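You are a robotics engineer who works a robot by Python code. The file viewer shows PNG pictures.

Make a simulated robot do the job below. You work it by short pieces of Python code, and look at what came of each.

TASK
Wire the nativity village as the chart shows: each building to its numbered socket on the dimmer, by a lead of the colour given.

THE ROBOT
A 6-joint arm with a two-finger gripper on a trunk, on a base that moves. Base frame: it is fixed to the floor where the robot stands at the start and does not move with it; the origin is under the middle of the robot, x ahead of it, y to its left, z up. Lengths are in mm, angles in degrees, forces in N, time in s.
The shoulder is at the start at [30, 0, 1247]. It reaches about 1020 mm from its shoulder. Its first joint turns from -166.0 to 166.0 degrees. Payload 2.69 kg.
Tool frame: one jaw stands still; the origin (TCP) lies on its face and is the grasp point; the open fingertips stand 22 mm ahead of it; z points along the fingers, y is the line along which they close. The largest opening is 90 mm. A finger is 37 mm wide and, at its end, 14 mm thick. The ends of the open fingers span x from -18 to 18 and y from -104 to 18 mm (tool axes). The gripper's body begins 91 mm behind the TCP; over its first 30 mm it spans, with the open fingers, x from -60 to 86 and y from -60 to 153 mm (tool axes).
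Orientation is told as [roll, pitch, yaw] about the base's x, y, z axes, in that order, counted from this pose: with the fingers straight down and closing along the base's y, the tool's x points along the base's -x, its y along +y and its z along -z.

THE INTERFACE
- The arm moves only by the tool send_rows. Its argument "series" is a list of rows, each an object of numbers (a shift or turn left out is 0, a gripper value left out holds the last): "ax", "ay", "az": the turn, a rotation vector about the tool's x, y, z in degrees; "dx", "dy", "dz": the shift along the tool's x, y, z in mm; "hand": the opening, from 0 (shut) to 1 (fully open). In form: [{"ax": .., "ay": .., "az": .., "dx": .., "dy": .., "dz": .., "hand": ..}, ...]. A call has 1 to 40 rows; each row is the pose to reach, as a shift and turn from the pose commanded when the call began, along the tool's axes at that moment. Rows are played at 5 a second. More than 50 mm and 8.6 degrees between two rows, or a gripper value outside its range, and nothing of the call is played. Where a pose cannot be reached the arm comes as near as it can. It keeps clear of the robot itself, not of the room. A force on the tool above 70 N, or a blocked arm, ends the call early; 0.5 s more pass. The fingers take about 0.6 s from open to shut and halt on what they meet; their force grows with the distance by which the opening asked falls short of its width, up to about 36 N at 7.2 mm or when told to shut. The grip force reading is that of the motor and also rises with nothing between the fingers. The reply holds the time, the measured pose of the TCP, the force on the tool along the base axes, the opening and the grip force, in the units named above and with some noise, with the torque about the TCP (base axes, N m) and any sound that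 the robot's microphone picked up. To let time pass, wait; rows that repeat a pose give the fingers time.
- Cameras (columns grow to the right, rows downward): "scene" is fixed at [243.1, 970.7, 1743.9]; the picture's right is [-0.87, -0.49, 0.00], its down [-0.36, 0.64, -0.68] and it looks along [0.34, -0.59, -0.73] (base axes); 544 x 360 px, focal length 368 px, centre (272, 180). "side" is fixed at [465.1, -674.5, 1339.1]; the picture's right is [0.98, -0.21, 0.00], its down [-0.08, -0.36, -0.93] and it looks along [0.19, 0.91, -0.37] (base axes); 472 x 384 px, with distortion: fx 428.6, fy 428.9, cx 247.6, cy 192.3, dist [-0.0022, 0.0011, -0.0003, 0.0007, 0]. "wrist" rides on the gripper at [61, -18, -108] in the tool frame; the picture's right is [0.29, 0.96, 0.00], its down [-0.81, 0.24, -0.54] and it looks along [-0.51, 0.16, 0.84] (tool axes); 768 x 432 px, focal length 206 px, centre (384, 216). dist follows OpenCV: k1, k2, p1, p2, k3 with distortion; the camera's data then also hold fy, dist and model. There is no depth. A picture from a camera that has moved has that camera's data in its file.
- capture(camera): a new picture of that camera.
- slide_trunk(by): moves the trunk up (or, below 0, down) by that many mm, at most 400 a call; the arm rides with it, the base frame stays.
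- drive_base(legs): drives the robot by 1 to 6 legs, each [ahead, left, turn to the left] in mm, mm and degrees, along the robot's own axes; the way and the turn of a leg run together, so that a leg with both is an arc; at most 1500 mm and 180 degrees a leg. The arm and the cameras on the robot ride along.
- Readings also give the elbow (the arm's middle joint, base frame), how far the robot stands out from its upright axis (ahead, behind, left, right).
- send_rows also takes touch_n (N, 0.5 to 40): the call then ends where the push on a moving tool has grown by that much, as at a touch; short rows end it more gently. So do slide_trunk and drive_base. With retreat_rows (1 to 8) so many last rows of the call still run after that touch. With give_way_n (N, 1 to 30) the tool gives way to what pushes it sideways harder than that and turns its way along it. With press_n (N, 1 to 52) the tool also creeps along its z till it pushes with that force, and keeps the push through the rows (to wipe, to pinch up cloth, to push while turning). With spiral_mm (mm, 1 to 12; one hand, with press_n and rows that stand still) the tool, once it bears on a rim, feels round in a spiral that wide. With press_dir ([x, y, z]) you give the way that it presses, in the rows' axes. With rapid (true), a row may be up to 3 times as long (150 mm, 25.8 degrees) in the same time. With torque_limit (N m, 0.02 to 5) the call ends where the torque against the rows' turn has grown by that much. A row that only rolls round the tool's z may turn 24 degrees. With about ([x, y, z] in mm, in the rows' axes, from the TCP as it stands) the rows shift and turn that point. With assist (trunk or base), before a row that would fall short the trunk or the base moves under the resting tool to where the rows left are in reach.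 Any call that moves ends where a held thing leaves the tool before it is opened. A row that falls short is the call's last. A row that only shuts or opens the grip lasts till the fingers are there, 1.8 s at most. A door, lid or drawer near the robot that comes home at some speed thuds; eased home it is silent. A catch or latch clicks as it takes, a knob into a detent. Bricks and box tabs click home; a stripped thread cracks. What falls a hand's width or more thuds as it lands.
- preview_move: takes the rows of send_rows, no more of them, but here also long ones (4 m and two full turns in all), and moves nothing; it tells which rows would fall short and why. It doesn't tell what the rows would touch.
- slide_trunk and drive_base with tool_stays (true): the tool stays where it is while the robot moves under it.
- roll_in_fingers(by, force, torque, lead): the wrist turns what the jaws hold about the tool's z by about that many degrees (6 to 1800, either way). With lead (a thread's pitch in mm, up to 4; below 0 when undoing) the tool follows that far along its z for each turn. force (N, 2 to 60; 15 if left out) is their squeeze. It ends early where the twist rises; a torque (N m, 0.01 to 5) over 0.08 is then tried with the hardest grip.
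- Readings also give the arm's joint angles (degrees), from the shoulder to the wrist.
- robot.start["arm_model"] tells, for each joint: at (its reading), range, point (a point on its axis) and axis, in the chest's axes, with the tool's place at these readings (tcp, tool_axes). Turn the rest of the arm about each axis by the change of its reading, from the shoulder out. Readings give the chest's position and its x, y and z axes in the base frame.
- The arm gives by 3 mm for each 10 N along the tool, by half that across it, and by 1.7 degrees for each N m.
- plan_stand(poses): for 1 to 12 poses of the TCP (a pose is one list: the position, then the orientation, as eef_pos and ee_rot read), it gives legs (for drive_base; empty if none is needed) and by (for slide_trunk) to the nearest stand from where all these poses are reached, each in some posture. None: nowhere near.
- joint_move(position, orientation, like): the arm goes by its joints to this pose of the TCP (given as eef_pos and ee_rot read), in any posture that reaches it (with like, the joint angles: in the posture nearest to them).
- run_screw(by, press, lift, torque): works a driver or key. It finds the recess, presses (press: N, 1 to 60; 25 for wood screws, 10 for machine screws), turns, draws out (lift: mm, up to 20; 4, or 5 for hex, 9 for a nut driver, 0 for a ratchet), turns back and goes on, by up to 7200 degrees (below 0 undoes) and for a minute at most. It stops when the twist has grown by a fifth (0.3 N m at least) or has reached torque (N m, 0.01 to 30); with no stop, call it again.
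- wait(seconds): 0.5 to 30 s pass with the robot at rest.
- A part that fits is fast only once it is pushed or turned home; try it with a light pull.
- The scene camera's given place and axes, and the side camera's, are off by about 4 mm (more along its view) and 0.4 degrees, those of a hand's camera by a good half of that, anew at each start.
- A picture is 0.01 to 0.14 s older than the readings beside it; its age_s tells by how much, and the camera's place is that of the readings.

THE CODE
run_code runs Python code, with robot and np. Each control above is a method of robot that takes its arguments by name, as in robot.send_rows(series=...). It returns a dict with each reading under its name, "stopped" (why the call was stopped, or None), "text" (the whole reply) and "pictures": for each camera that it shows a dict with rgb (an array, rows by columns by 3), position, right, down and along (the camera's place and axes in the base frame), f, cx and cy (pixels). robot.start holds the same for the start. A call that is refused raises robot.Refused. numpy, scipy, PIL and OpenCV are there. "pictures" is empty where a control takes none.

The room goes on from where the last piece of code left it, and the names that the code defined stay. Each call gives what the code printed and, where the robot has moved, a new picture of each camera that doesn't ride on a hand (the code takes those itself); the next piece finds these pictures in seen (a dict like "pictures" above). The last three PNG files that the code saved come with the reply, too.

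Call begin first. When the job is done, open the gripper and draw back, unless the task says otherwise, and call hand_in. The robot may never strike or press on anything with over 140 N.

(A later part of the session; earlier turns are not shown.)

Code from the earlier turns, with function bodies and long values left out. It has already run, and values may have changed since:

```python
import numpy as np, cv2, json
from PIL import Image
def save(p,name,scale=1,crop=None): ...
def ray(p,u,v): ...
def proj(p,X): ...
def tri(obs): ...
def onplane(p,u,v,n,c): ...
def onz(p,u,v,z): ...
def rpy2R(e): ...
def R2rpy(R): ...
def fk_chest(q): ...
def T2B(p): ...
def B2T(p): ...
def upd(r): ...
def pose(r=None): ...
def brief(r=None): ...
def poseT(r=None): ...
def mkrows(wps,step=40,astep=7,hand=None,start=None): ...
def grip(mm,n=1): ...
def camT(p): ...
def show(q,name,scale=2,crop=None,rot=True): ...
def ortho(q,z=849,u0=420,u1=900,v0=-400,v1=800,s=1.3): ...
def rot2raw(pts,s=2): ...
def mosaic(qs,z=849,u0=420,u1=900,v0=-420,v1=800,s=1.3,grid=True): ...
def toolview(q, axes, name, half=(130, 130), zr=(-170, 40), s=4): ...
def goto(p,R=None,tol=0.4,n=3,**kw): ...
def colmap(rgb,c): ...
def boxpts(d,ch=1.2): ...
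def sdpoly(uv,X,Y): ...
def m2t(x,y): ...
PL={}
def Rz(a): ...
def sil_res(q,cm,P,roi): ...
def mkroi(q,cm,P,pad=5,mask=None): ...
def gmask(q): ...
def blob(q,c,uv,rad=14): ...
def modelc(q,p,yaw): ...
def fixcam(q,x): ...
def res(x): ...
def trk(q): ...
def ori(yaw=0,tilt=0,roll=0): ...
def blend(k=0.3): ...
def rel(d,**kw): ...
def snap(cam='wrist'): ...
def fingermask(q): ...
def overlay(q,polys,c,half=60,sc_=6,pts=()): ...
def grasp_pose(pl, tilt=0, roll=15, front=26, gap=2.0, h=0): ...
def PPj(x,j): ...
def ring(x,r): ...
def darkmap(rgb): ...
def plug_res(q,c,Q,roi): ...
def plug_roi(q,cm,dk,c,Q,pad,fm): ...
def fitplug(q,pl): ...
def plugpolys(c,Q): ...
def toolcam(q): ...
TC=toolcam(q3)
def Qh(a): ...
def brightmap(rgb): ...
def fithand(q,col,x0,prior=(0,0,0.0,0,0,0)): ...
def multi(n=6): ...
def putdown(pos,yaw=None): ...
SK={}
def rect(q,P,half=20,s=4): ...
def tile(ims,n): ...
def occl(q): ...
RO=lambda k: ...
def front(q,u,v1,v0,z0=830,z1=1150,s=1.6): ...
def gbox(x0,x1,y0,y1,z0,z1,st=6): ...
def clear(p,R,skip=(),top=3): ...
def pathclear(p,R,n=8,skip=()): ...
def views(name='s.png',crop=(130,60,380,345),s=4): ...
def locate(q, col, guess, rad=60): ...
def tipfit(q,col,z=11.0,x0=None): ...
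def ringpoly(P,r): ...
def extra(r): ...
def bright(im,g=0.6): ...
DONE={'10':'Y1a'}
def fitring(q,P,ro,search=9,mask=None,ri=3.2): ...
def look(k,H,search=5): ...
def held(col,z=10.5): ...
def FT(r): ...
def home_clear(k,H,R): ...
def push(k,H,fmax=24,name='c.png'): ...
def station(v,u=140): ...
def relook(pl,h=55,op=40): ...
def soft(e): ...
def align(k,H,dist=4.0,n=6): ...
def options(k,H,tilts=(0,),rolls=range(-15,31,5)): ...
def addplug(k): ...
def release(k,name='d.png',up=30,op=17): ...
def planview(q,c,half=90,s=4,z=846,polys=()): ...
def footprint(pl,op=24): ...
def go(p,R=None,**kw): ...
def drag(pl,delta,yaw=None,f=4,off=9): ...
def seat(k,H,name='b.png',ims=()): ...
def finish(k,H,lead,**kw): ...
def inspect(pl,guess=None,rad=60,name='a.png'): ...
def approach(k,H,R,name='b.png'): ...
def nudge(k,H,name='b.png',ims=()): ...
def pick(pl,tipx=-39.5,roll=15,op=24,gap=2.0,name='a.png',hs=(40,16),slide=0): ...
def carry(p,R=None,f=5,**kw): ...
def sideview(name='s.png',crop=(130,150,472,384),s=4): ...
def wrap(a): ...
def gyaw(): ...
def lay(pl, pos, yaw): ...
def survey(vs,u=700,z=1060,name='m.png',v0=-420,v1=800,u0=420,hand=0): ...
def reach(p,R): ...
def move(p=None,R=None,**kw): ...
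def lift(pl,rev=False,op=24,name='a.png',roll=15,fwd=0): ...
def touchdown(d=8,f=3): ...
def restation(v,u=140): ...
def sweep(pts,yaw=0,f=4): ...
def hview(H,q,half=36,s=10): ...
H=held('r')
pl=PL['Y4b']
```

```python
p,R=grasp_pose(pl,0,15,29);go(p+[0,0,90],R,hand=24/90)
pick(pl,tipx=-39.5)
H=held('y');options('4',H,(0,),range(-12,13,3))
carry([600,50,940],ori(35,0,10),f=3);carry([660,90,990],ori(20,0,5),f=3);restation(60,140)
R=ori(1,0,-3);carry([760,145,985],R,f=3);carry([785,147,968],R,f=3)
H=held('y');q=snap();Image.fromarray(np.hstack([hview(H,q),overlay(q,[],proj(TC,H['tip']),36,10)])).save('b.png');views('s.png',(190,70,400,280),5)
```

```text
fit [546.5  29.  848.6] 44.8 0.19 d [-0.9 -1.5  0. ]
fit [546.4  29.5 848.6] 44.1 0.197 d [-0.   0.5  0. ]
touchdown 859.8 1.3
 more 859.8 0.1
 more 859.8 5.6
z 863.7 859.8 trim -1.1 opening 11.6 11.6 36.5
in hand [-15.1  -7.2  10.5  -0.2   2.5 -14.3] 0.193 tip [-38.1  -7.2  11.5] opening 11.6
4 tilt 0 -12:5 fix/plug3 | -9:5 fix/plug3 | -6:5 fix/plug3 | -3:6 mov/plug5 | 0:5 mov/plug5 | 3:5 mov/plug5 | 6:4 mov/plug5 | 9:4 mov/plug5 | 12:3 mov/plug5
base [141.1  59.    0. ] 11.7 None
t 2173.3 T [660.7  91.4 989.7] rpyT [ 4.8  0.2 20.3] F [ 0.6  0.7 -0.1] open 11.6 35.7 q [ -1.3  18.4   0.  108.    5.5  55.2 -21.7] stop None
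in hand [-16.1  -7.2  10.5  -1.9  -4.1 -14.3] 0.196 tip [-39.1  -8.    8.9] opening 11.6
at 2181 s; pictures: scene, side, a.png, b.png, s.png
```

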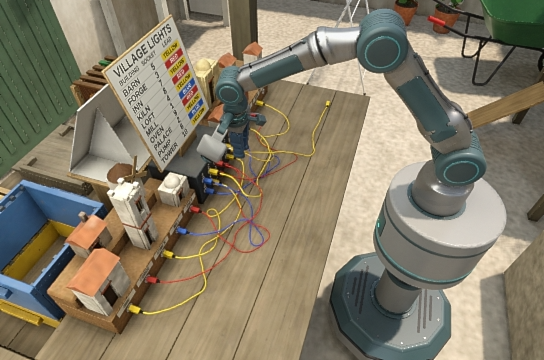

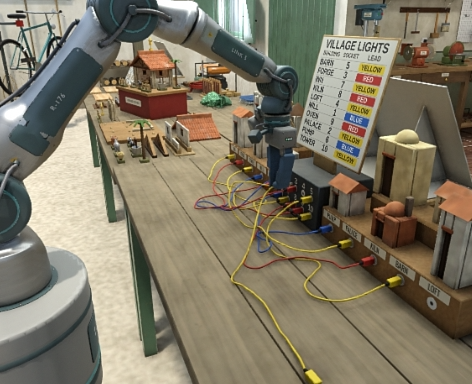

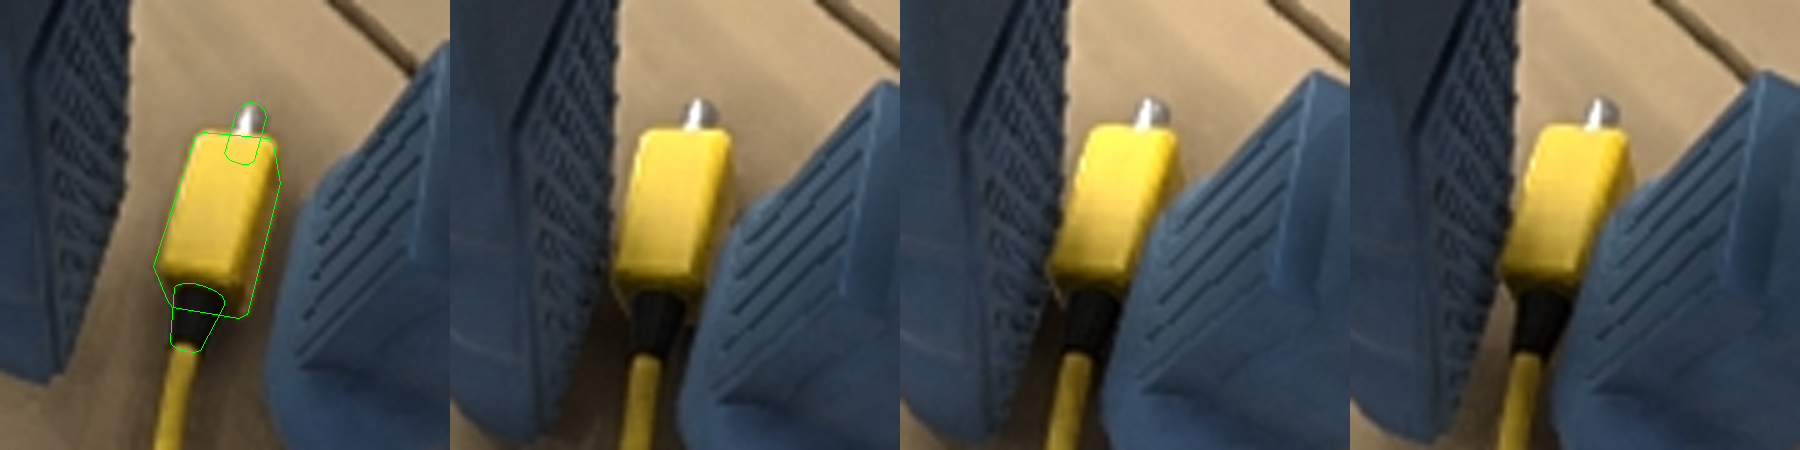

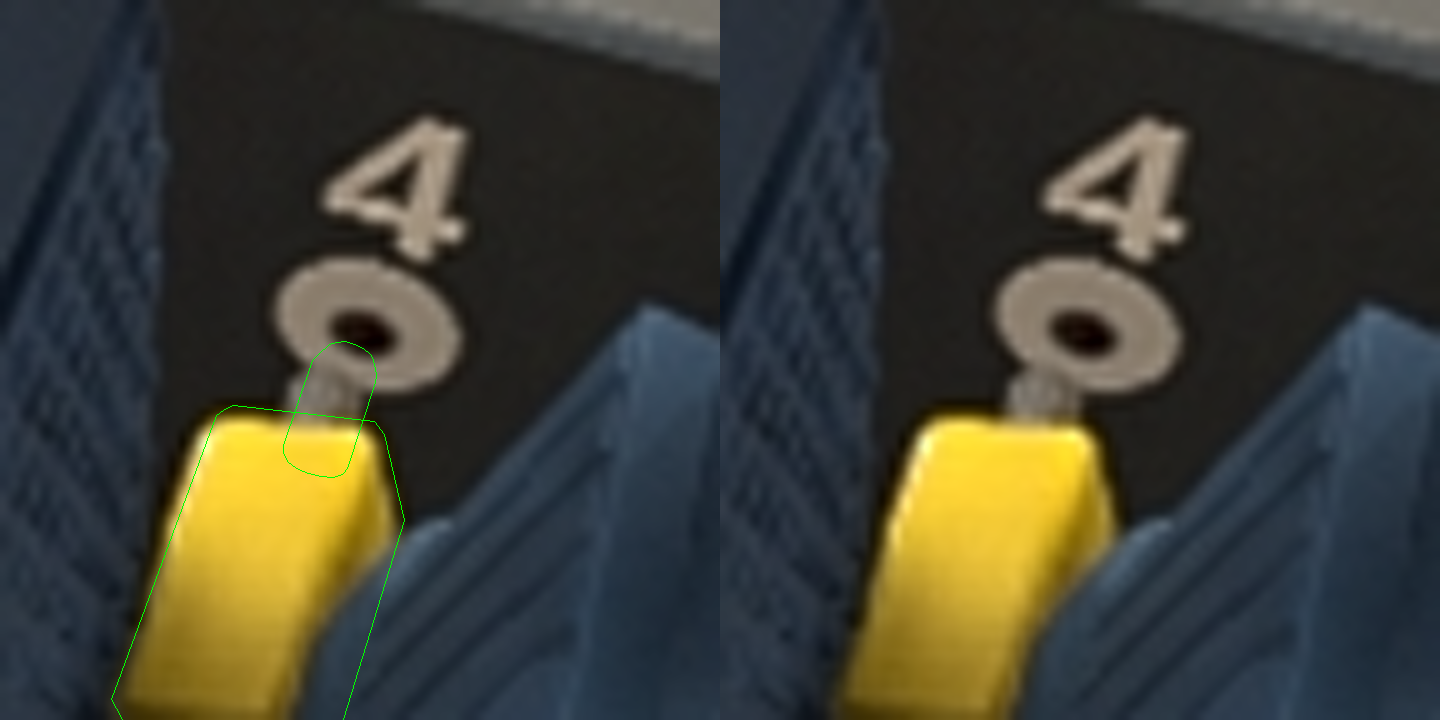

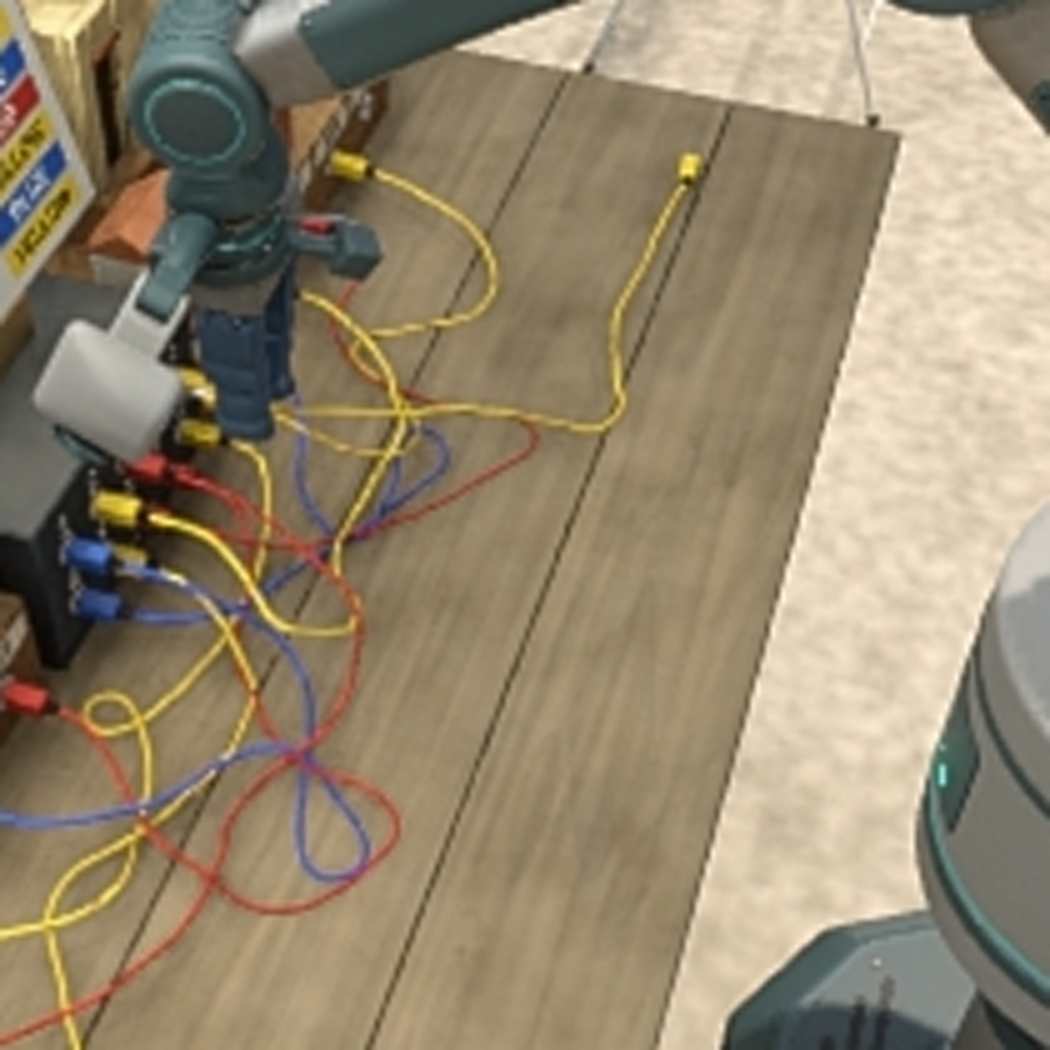

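```python
H['x'][3]=-0.3;H['x'][4]=-0.5;H['tip']=H['x'][:3]+Qh(H['x'][3:])@[23,0,0];print(H['tip'])
approach('4',H,R)
```

```text
[-39.1  -7.3  10.3]
clear at home [(42.3, 'big', 'OVENd'), (46.5, 'big', 'backL')]
ring (array([856.3, 139.5, 925.5]), np.float64(0.9467278276574093), np.float64(1.0)) d [12.8  0.1  0.8]
 align [ 6.5 -1.2  0.7] 0.95
 align [ 5.2 -0.6 -0. ] 0.95
at touch [-3.3  0.3  0.2] -4.0 0.94 [-0.6 -0.6  0.2] 11.6
at 2186 s; pictures: scene, side, b.png
```

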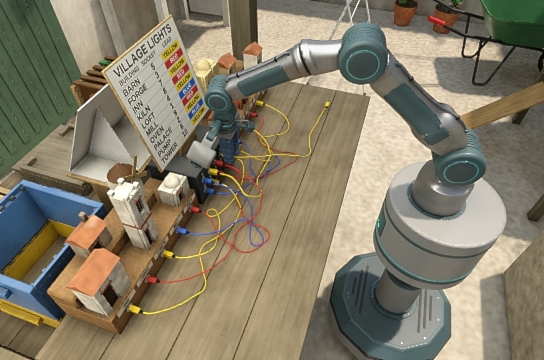

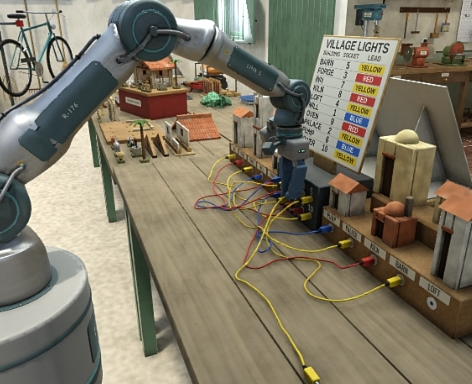

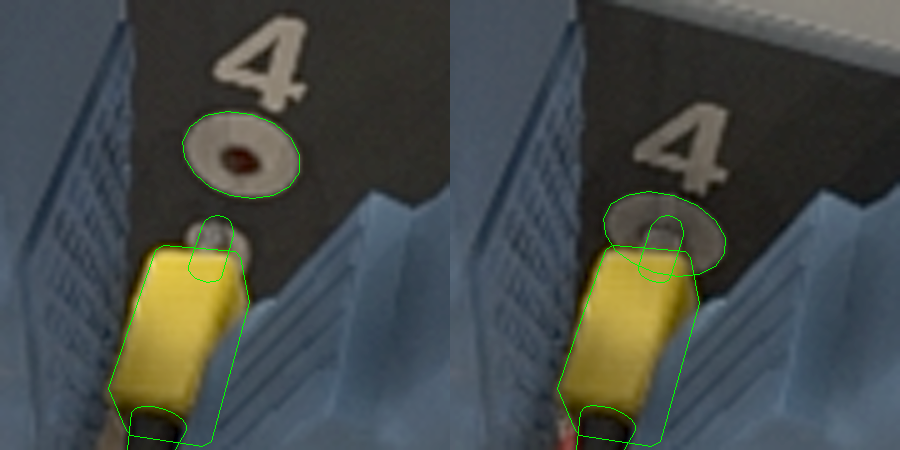

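```python
if finish('4',H,'Y4b'):
    rel([-50,0,40]);move([680,60,1040],ori(0,0,0),hand=0.3)
    station(-20,140)
    pl=PL['Y4a'];inspect(pl,[605,-345],45,name='b.png')
    options('LOFT',dict(tip=np.array([-40.,-7.8,10.5])),(0,3,5),range(-20,41,5))
```

```text
push 3.6:3/-1/0 4.2:5/-2/1 4.7:7/0/2 6.2:9/1/2 6.7:11/1/4 8.7:7/1/0 ['heard: snap'] 8.7:8/1/2 9.1:8/2/0 9.2:12/1/3 9.3:16/0/2 op 11.6 snapped True
pull [ 3.4  0.1 -4. ] depth 9.3 []
4 done
base [142.  -22.6   0. ] 11.6 None
t 2201.9 T [ 680.   -19.4 1041.2] rpyT [-0.1  0.2  0.1] F [-0.6  0.8  0.7] open 26.8 0.1 q [  0.2  16.9   0.  101.5  -0.1  61.7   0.2] stop None
seen [(array([ 604.1, -334.8,  848.6]), -91, np.float64(0.23))]
clear [(140.9, 'big', 'LOFT'), (147.0, 'big', 'platR')]
LOFT tilt 0 -20:-12 big/KILN | -15:-12 big/KILN | -10:-4 big/KILN | -5:-1 big/KILNd | 0:0 big/KILNd | 5:1 block/LOFT | 10:1 block/LOFT | 15:1 block/LOFT | 20:1 block/LOFT | 25:1 block/LOFT | 30:-7 big/LOFT | 35:-14 big/LOFT | 40:-14 big/LOFT
LOFT tilt 3 -20:-5 big/KILN | -15:-5 big/KILN | -10:-0 big/KILN | -5:6 big/KILNd | 0:6 big/KILNd | 5:6 block/LOFT | 10:6 block/LOFT | 15:6 block/LOFT | 20:6 block/LOFT | 25:6 block/LOFT | 30:-3 big/LOFT | 35:-7 big/LOFT | 40:-7 big/LOFT
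LOFT tilt 5 -20:-1 big/KILN | -15:-1 big/KILN | -10:0 big/KILN | -5:10 block/LOFT | 0:10 block/LOFT | 5:10 block/LOFT | 10:10 block/LOFT | 15:10 block/LOFT | 20:10 block/LOFT | 25:10 block/LOFT | 30:-1 big/LOFT | 35:-3 big/LOFT | 40:-3 big/LOFT
at 2205 s; pictures: scene, side, c.png, d.png, b.png
```

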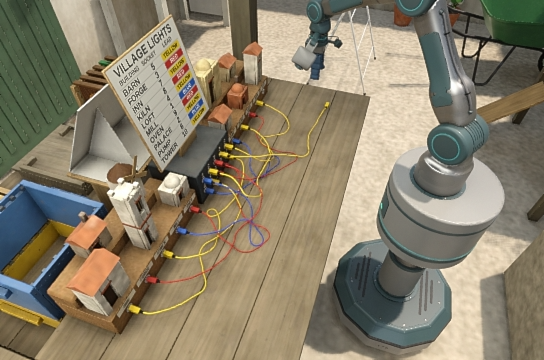

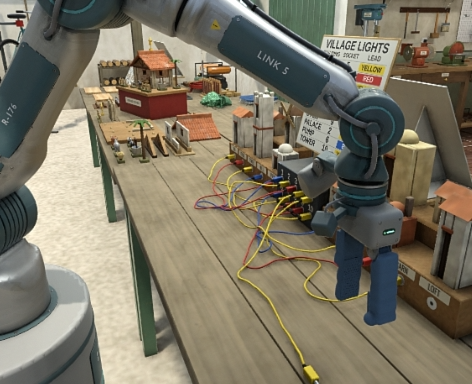

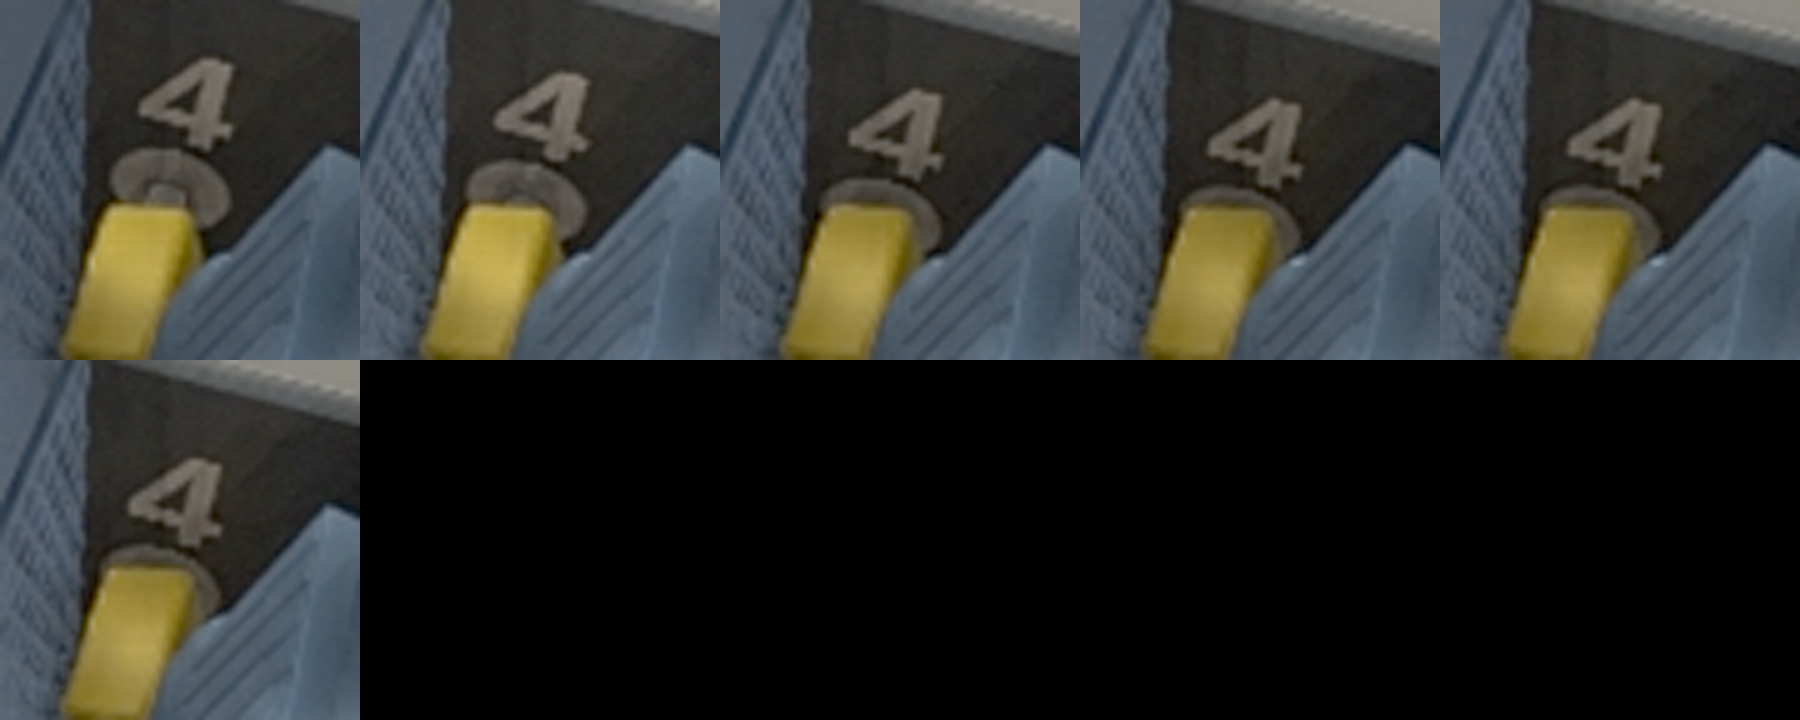

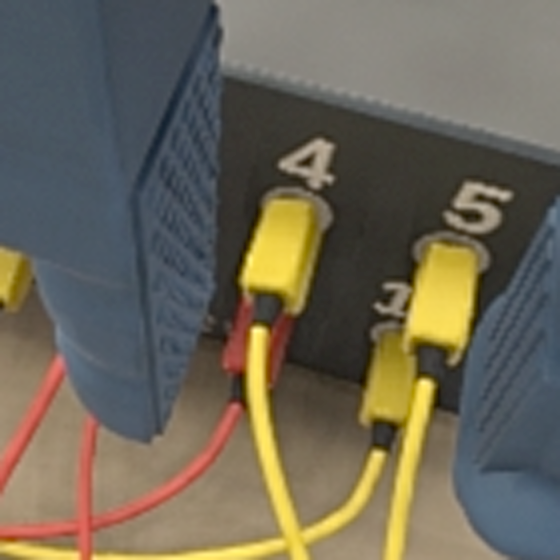

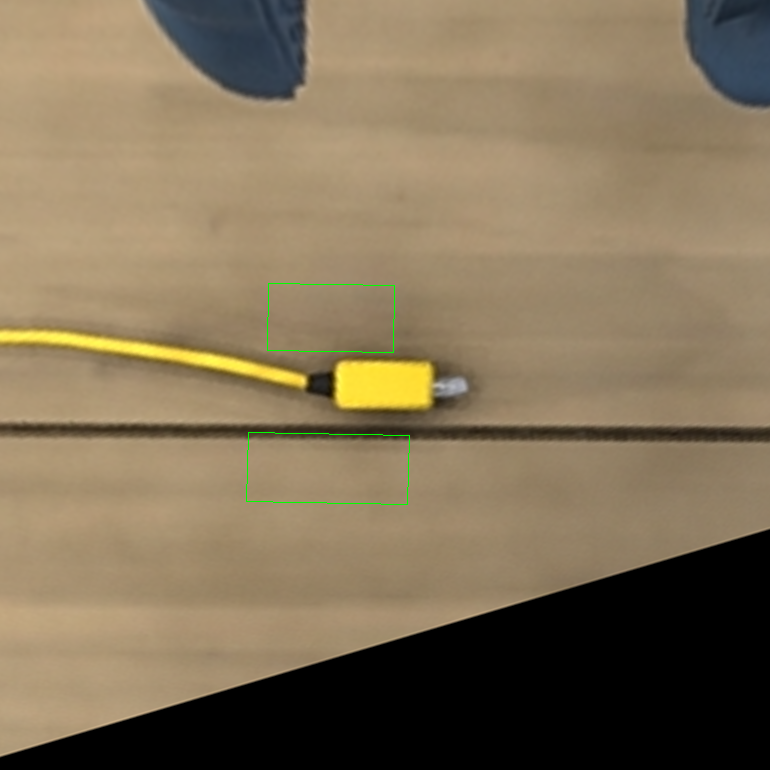

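```python
p,R=grasp_pose(pl,0,15,29);go(p+[0,0,90],R,hand=24/90)
pick(pl,tipx=-40)
H=held('y')
carry([640,-300,940],ori(-65,0,12),f=3);R=ori(1,3.5,10);carry([720,-290,945],ori(-15,2,10),f=3);carry([762,-298,912],R,f=3)
H=held('y');approach('LOFT',H,R)
```

```text
fit [ 603.6 -331.9  848.6] -92.1 0.171 d [-0.5  2.9  0. ]
fit [ 605.1 -332.1  848.6] -91.2 0.232 d [ 1.5 -0.2  0. ]
touchdown 861.8 1.5
 more 861.8 4.0
z 865.0 861.8 trim -0.6 opening 11.7 11.7 35.9
in hand [-17.3  -8.   10.5  -4.6   1.8  -0.2] 0.213 tip [-40.2  -9.9  11.2] opening 11.7
in hand [-18.7  -7.7  10.5  -2.8  -1.  -10.8] 0.158 tip [-41.6  -8.8  10.1] opening 11.7
clear at home [(7.6, 'block', 'LOFT'), (22.2, 'flange', 'LOFT')]
ring (array([ 865.7, -300.6,  879.6]), np.float64(0.9517886091471703), np.float64(0.9795407098121086)) d [13.8  0.2 -0.9]
 align [ 5.5  1.  -0.8] 0.94
 align [ 4.5 -0.  -0.6] 0.92
at touch [-2.3 -0.1  0.3] -2.6 0.88 [-3.5  0.1 -0.6] 11.7
at 2236 s; pictures: scene, side, a.png, b.png
```

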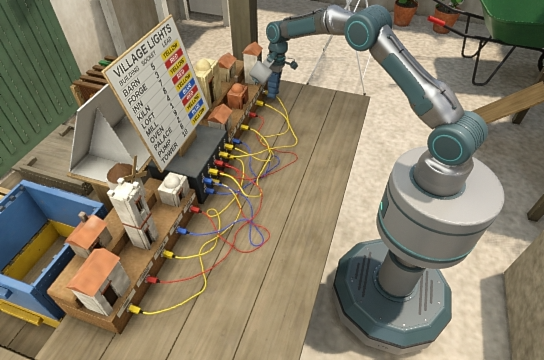

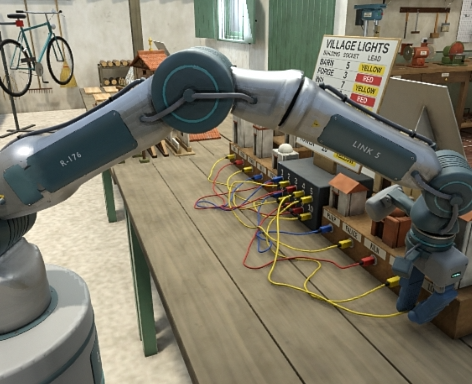

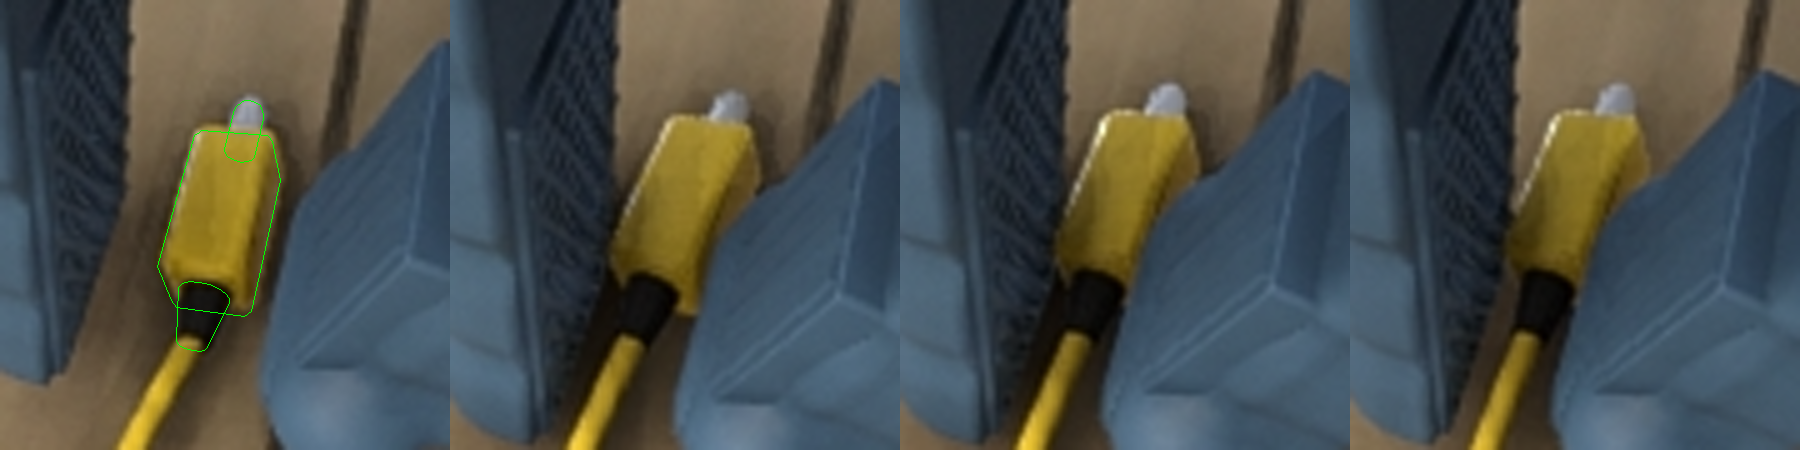

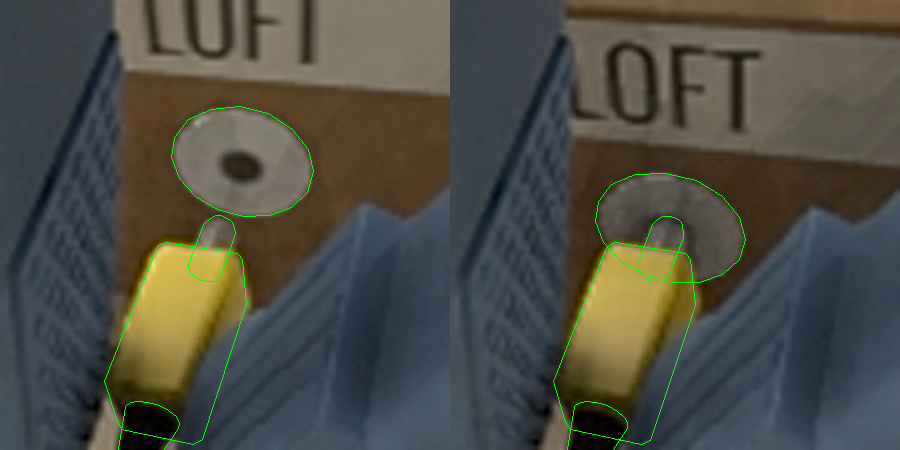

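```python
finish('LOFT',H,'Y4a');print(DONE,len(DONE))
```

```text
push 2.1:5/-0/-2 2.7:7/1/-0 3.1:8/-0/-1 4.4:11/1/-0 4.8:13/1/0 7.1:11/-0/1 8.0:13/-0/2 ['heard: snap'] 8.1:17/-0/2 op 11.7 snapped True
pull [ 4.4 -1.5 -2.6] depth 8.0 []
LOFT done
{'10': 'Y1a', 'TOWER': 'Y1b', '9': 'R1b', 'OVEN': 'R1a', 'PUMP': 'B2a', '6': 'B2b', '7': 'Y3a', 'INN': 'Y3b', 'MILL': 'B1b', '1': 'B1a', '8': 'R2a', '5': 'Y5a', 'BARN': 'Y5b', 'KILN': 'R2b', 'PALACE': 'Y2b', '2': 'Y2a', '3': 'R3a', 'FORGE': 'R3b', '4': 'Y4b', 'LOFT': 'Y4a'} 20
at 2248 s; pictures: scene, side, c.png, d.png
```

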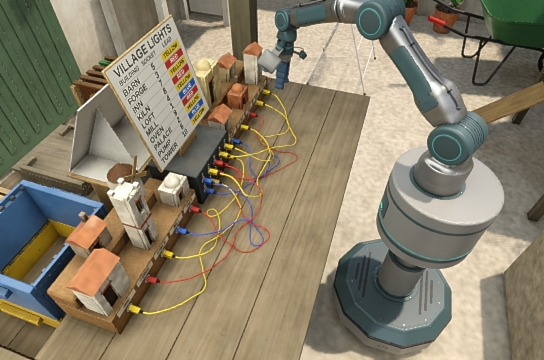

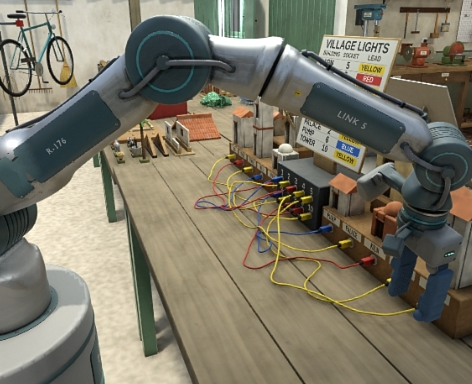

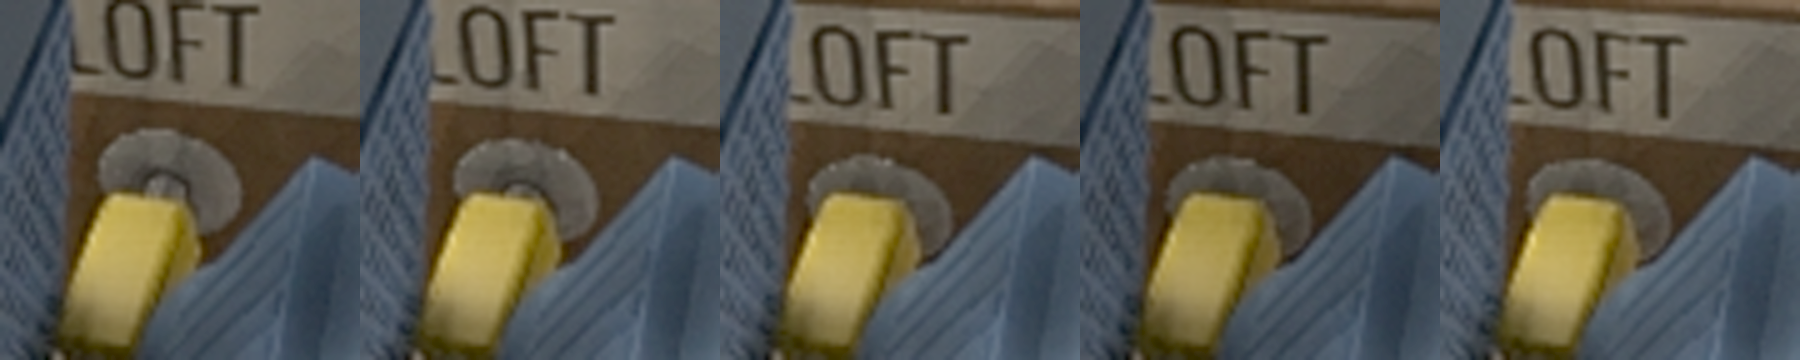

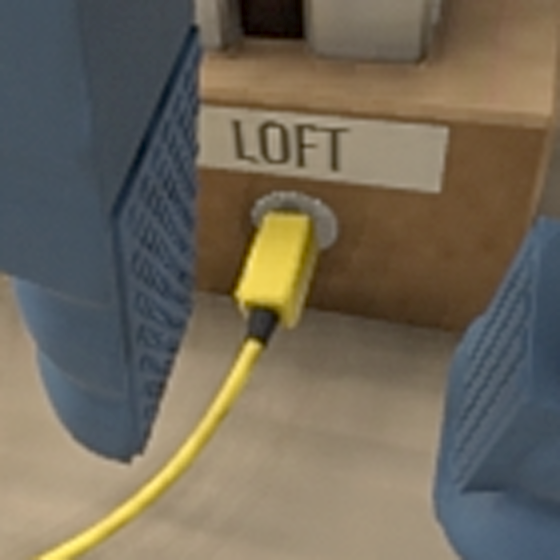

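```python
rel([-40,0,30])
chk={}
def checkrow(vs,z=985):
    for v,keys in vs:
        move([745,v,z],ori(0,6,0),hand=1,margin=8);q=snap()
        for k in keys: chk[k]=bright(overlay(q,[],proj(q,SK[k]-[12,0,0]),30,6),0.8)
checkrow([(-255,['LOFT']),(-175,['BARN']),(-95,['KILN']),(-15,['PALACE']),(65,['PUMP'])])
checkrow([(145,['5','10']),(185,['4','9']),(225,['3','8'])],z=1000)
Image.fromarray(tile([chk[k] for k in ['PUMP','PALACE','KILN','BARN','LOFT']],5)).save('a.png')
Image.fromarray(tile([chk[k] for k in ['3','4','5','8','9','10']],3)).save('b.png')
move([700,100,1060],ori(0,0,0),hand=1);show(snap(),'c.png',2)
```

```text
at 2258 s; pictures: scene, side, a.png, b.png, c.png
```

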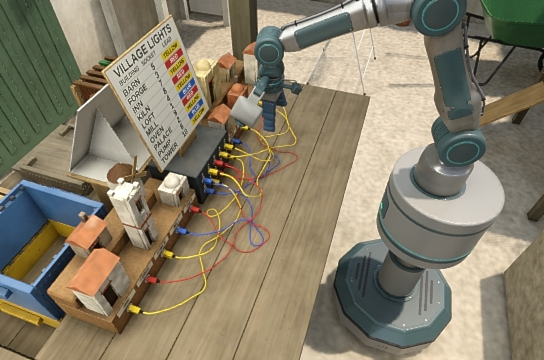

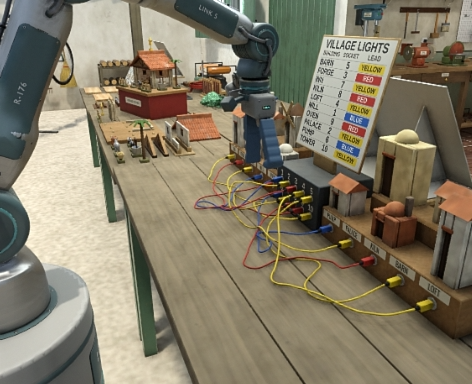

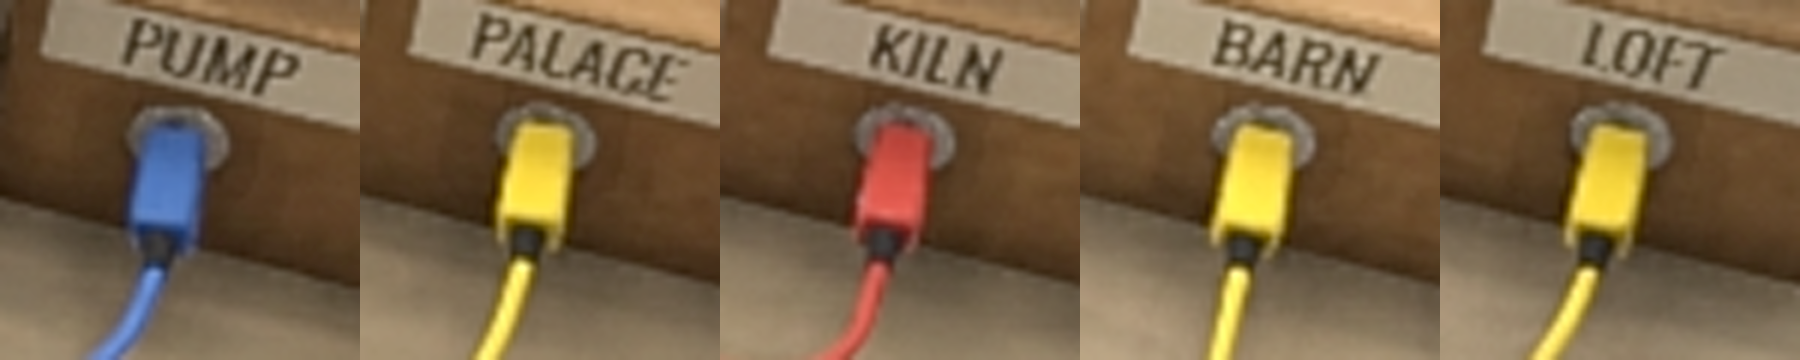

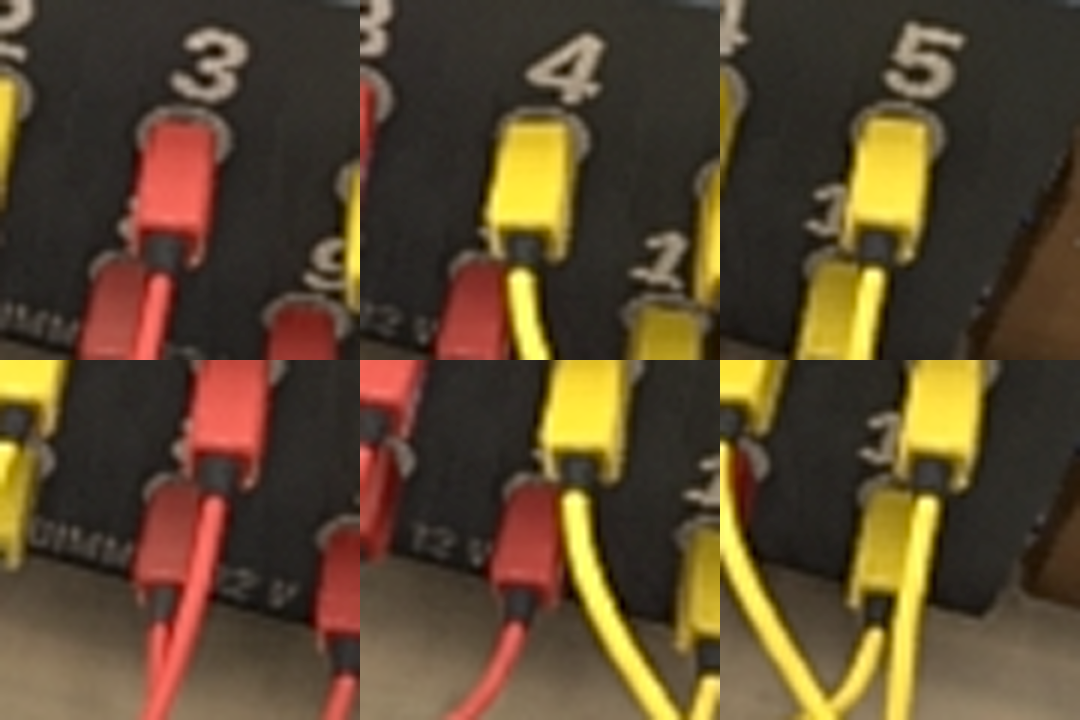

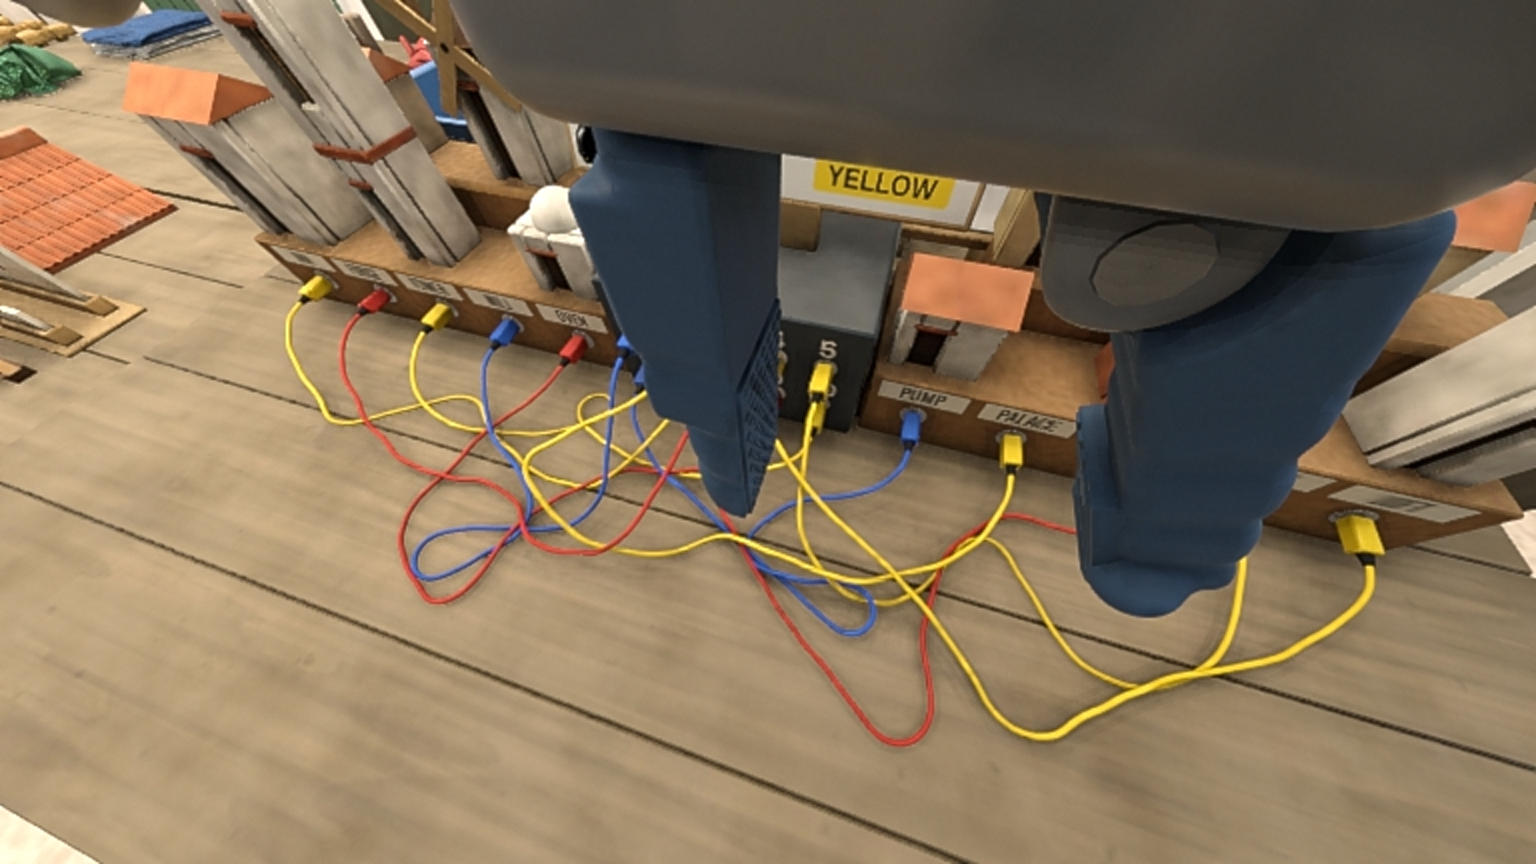

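```python
move([680,60,1050],ori(0,0,0));station(380,140)
checkrow([(265,['2','7']),(305,['1','6'])],z=1000)
checkrow([(385,['OVEN']),(465,['MILL']),(545,['TOWER']),(625,['FORGE']),(705,['INN'])])
Image.fromarray(np.vstack([tile([chk[k] for k in ['INN','FORGE','TOWER','MILL','OVEN']],5),tile([chk[k] for k in ['1','6','2','7','8']],5)])).save('a.png')
move([680,600,1060],ori(0,0,0),hand=1);move([640,250,1060]);show(snap(),'b.png',2)
move([560,420,1130],ori(0,0,0),hand=1)
qs=robot.capture(camera='side')['pictures']['side']['rgb'];Image.fromarray(qs[25:185,290:415]).resize((750,960),Image.LANCZOS).save('c.png')
```

```text
base [137.8 389.3   0. ] 11.7 None
t 2261.7 T [ 677.4  467.3 1048.9] rpyT [ 0.1  0.1 -0.1] F [-0.4 -0.3 -0.1] open 89.5 0.1 q [-8.7 17.3  0.  99.6  0.1 63.   9.2] stop None
at 2276 s; pictures: scene, side, a.png, b.png, c.png
```

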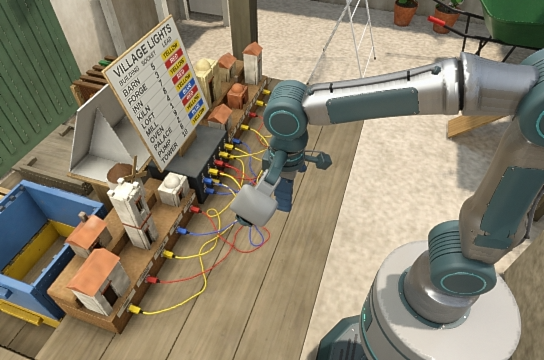

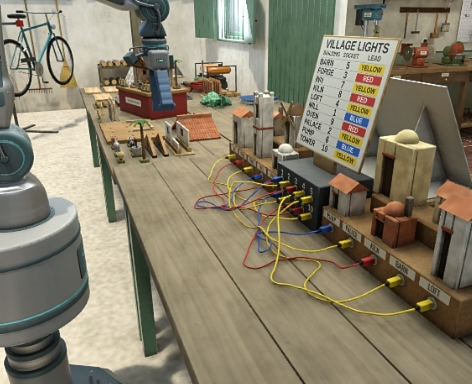

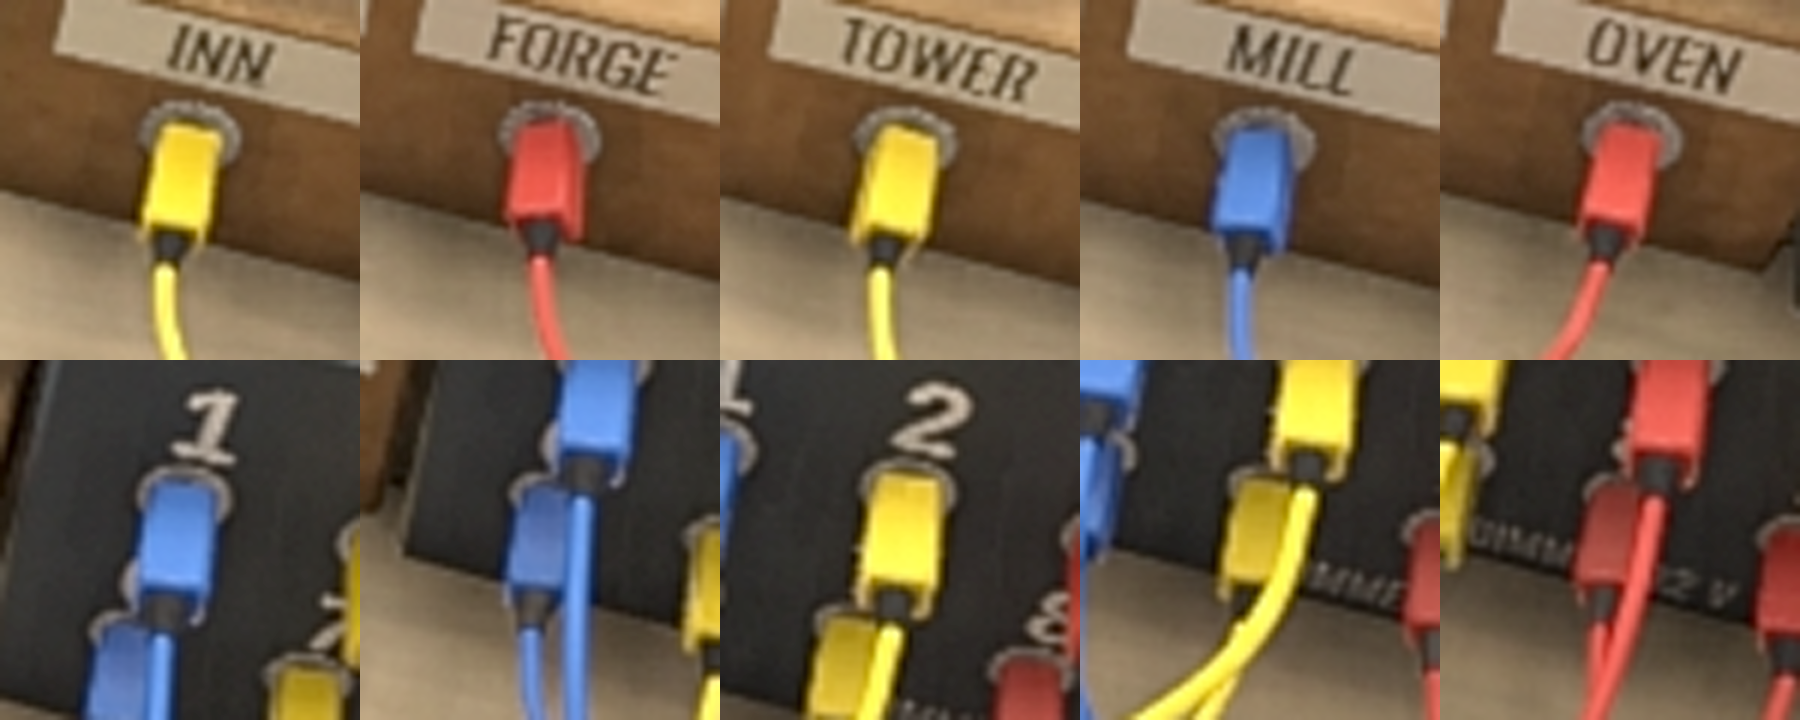

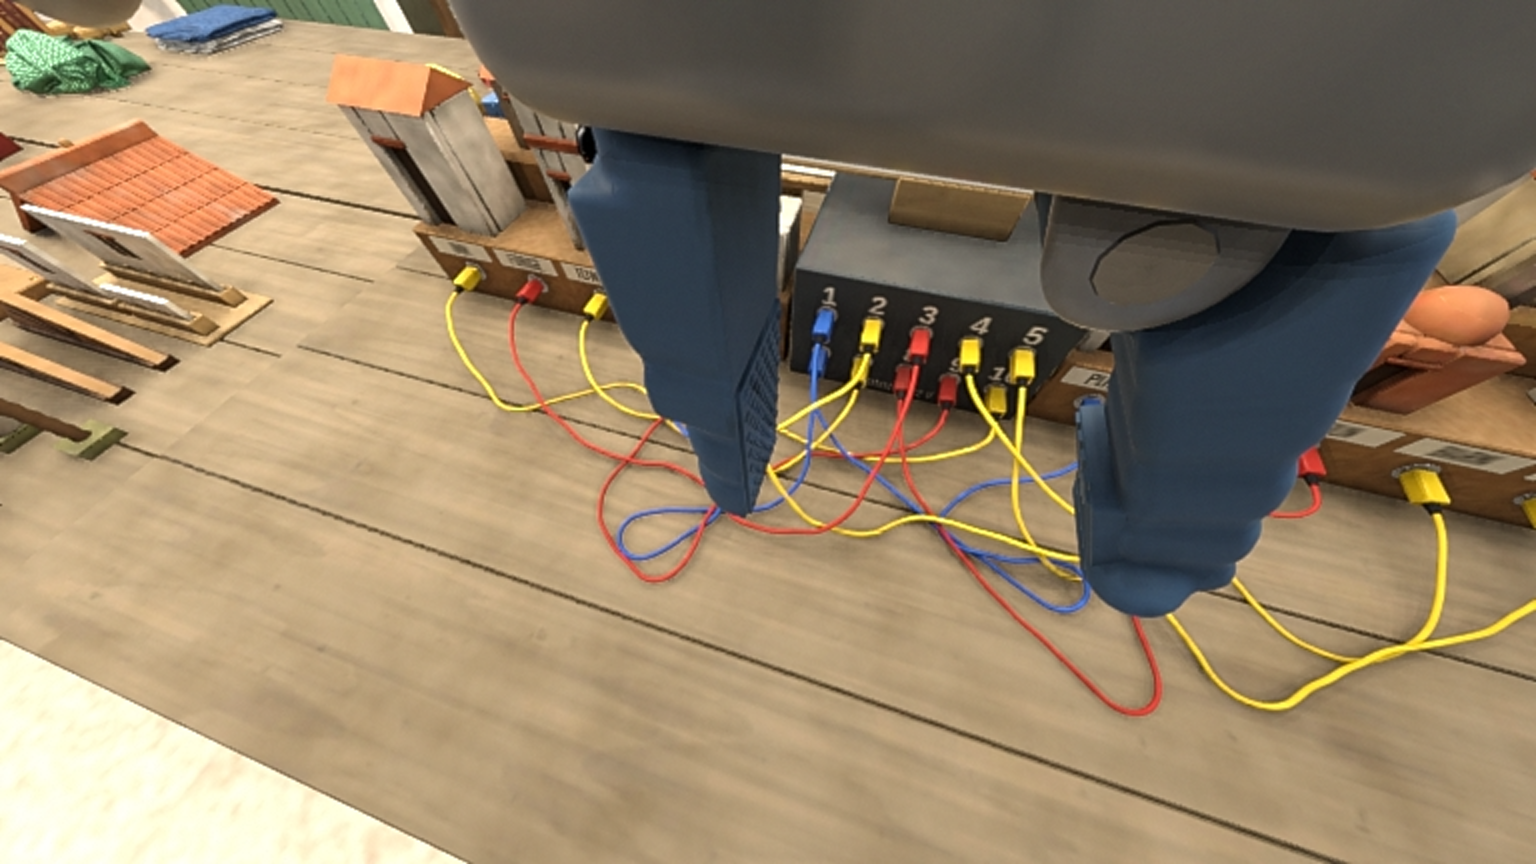

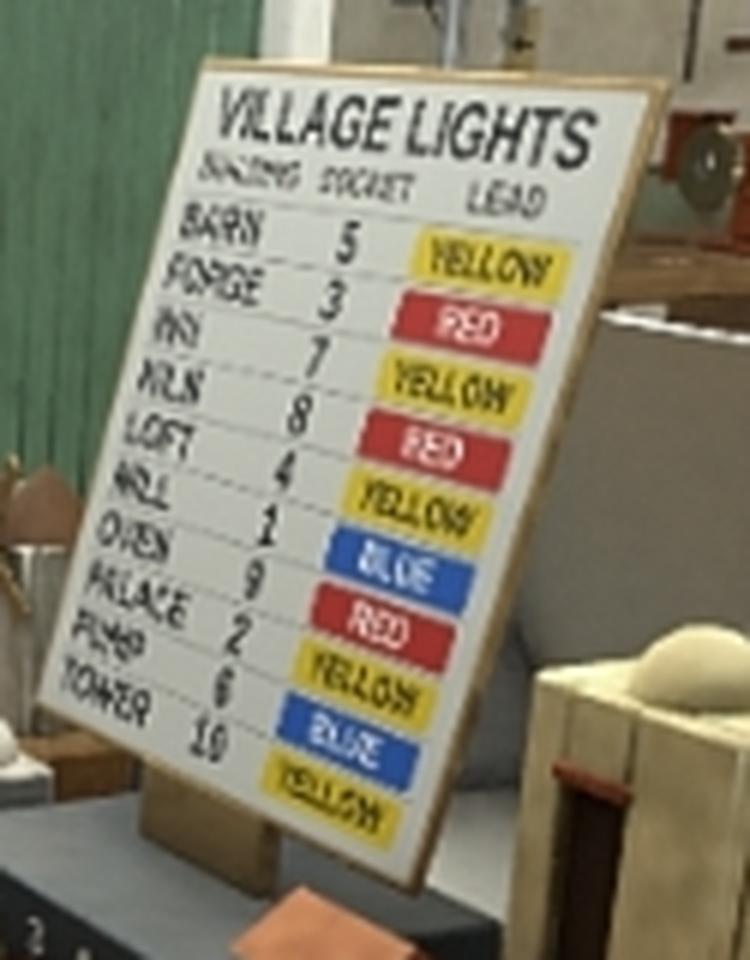

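```python
station(380,-60);r=upd(robot.wait(seconds=3));brief();print(extra(r));views('s.png',(110,60,340,340),4)
```

```text
base [-57.5 377.4   0. ] 12.0 None
t 2277.7 T [ 362.2  411.8 1130.9] rpyT [-0.1 -0.1 -0. ] F [-0.1  0.8 -0.6] open 89.5 0.1 q [ -4.5  -2.7   0.  111.8  -0.1  70.7   5.1] stop None
t 2280.7 T [ 361.1  411.7 1131.7] rpyT [-0.1 -0.2  0. ] F [-0.5 -0.4 -0.4] open 89.5 0.0 q [ -4.5  -2.8   0.  111.8  -0.1  70.7   5.1] stop None
[]
at 2281 s; pictures: scene, side, s.png
```

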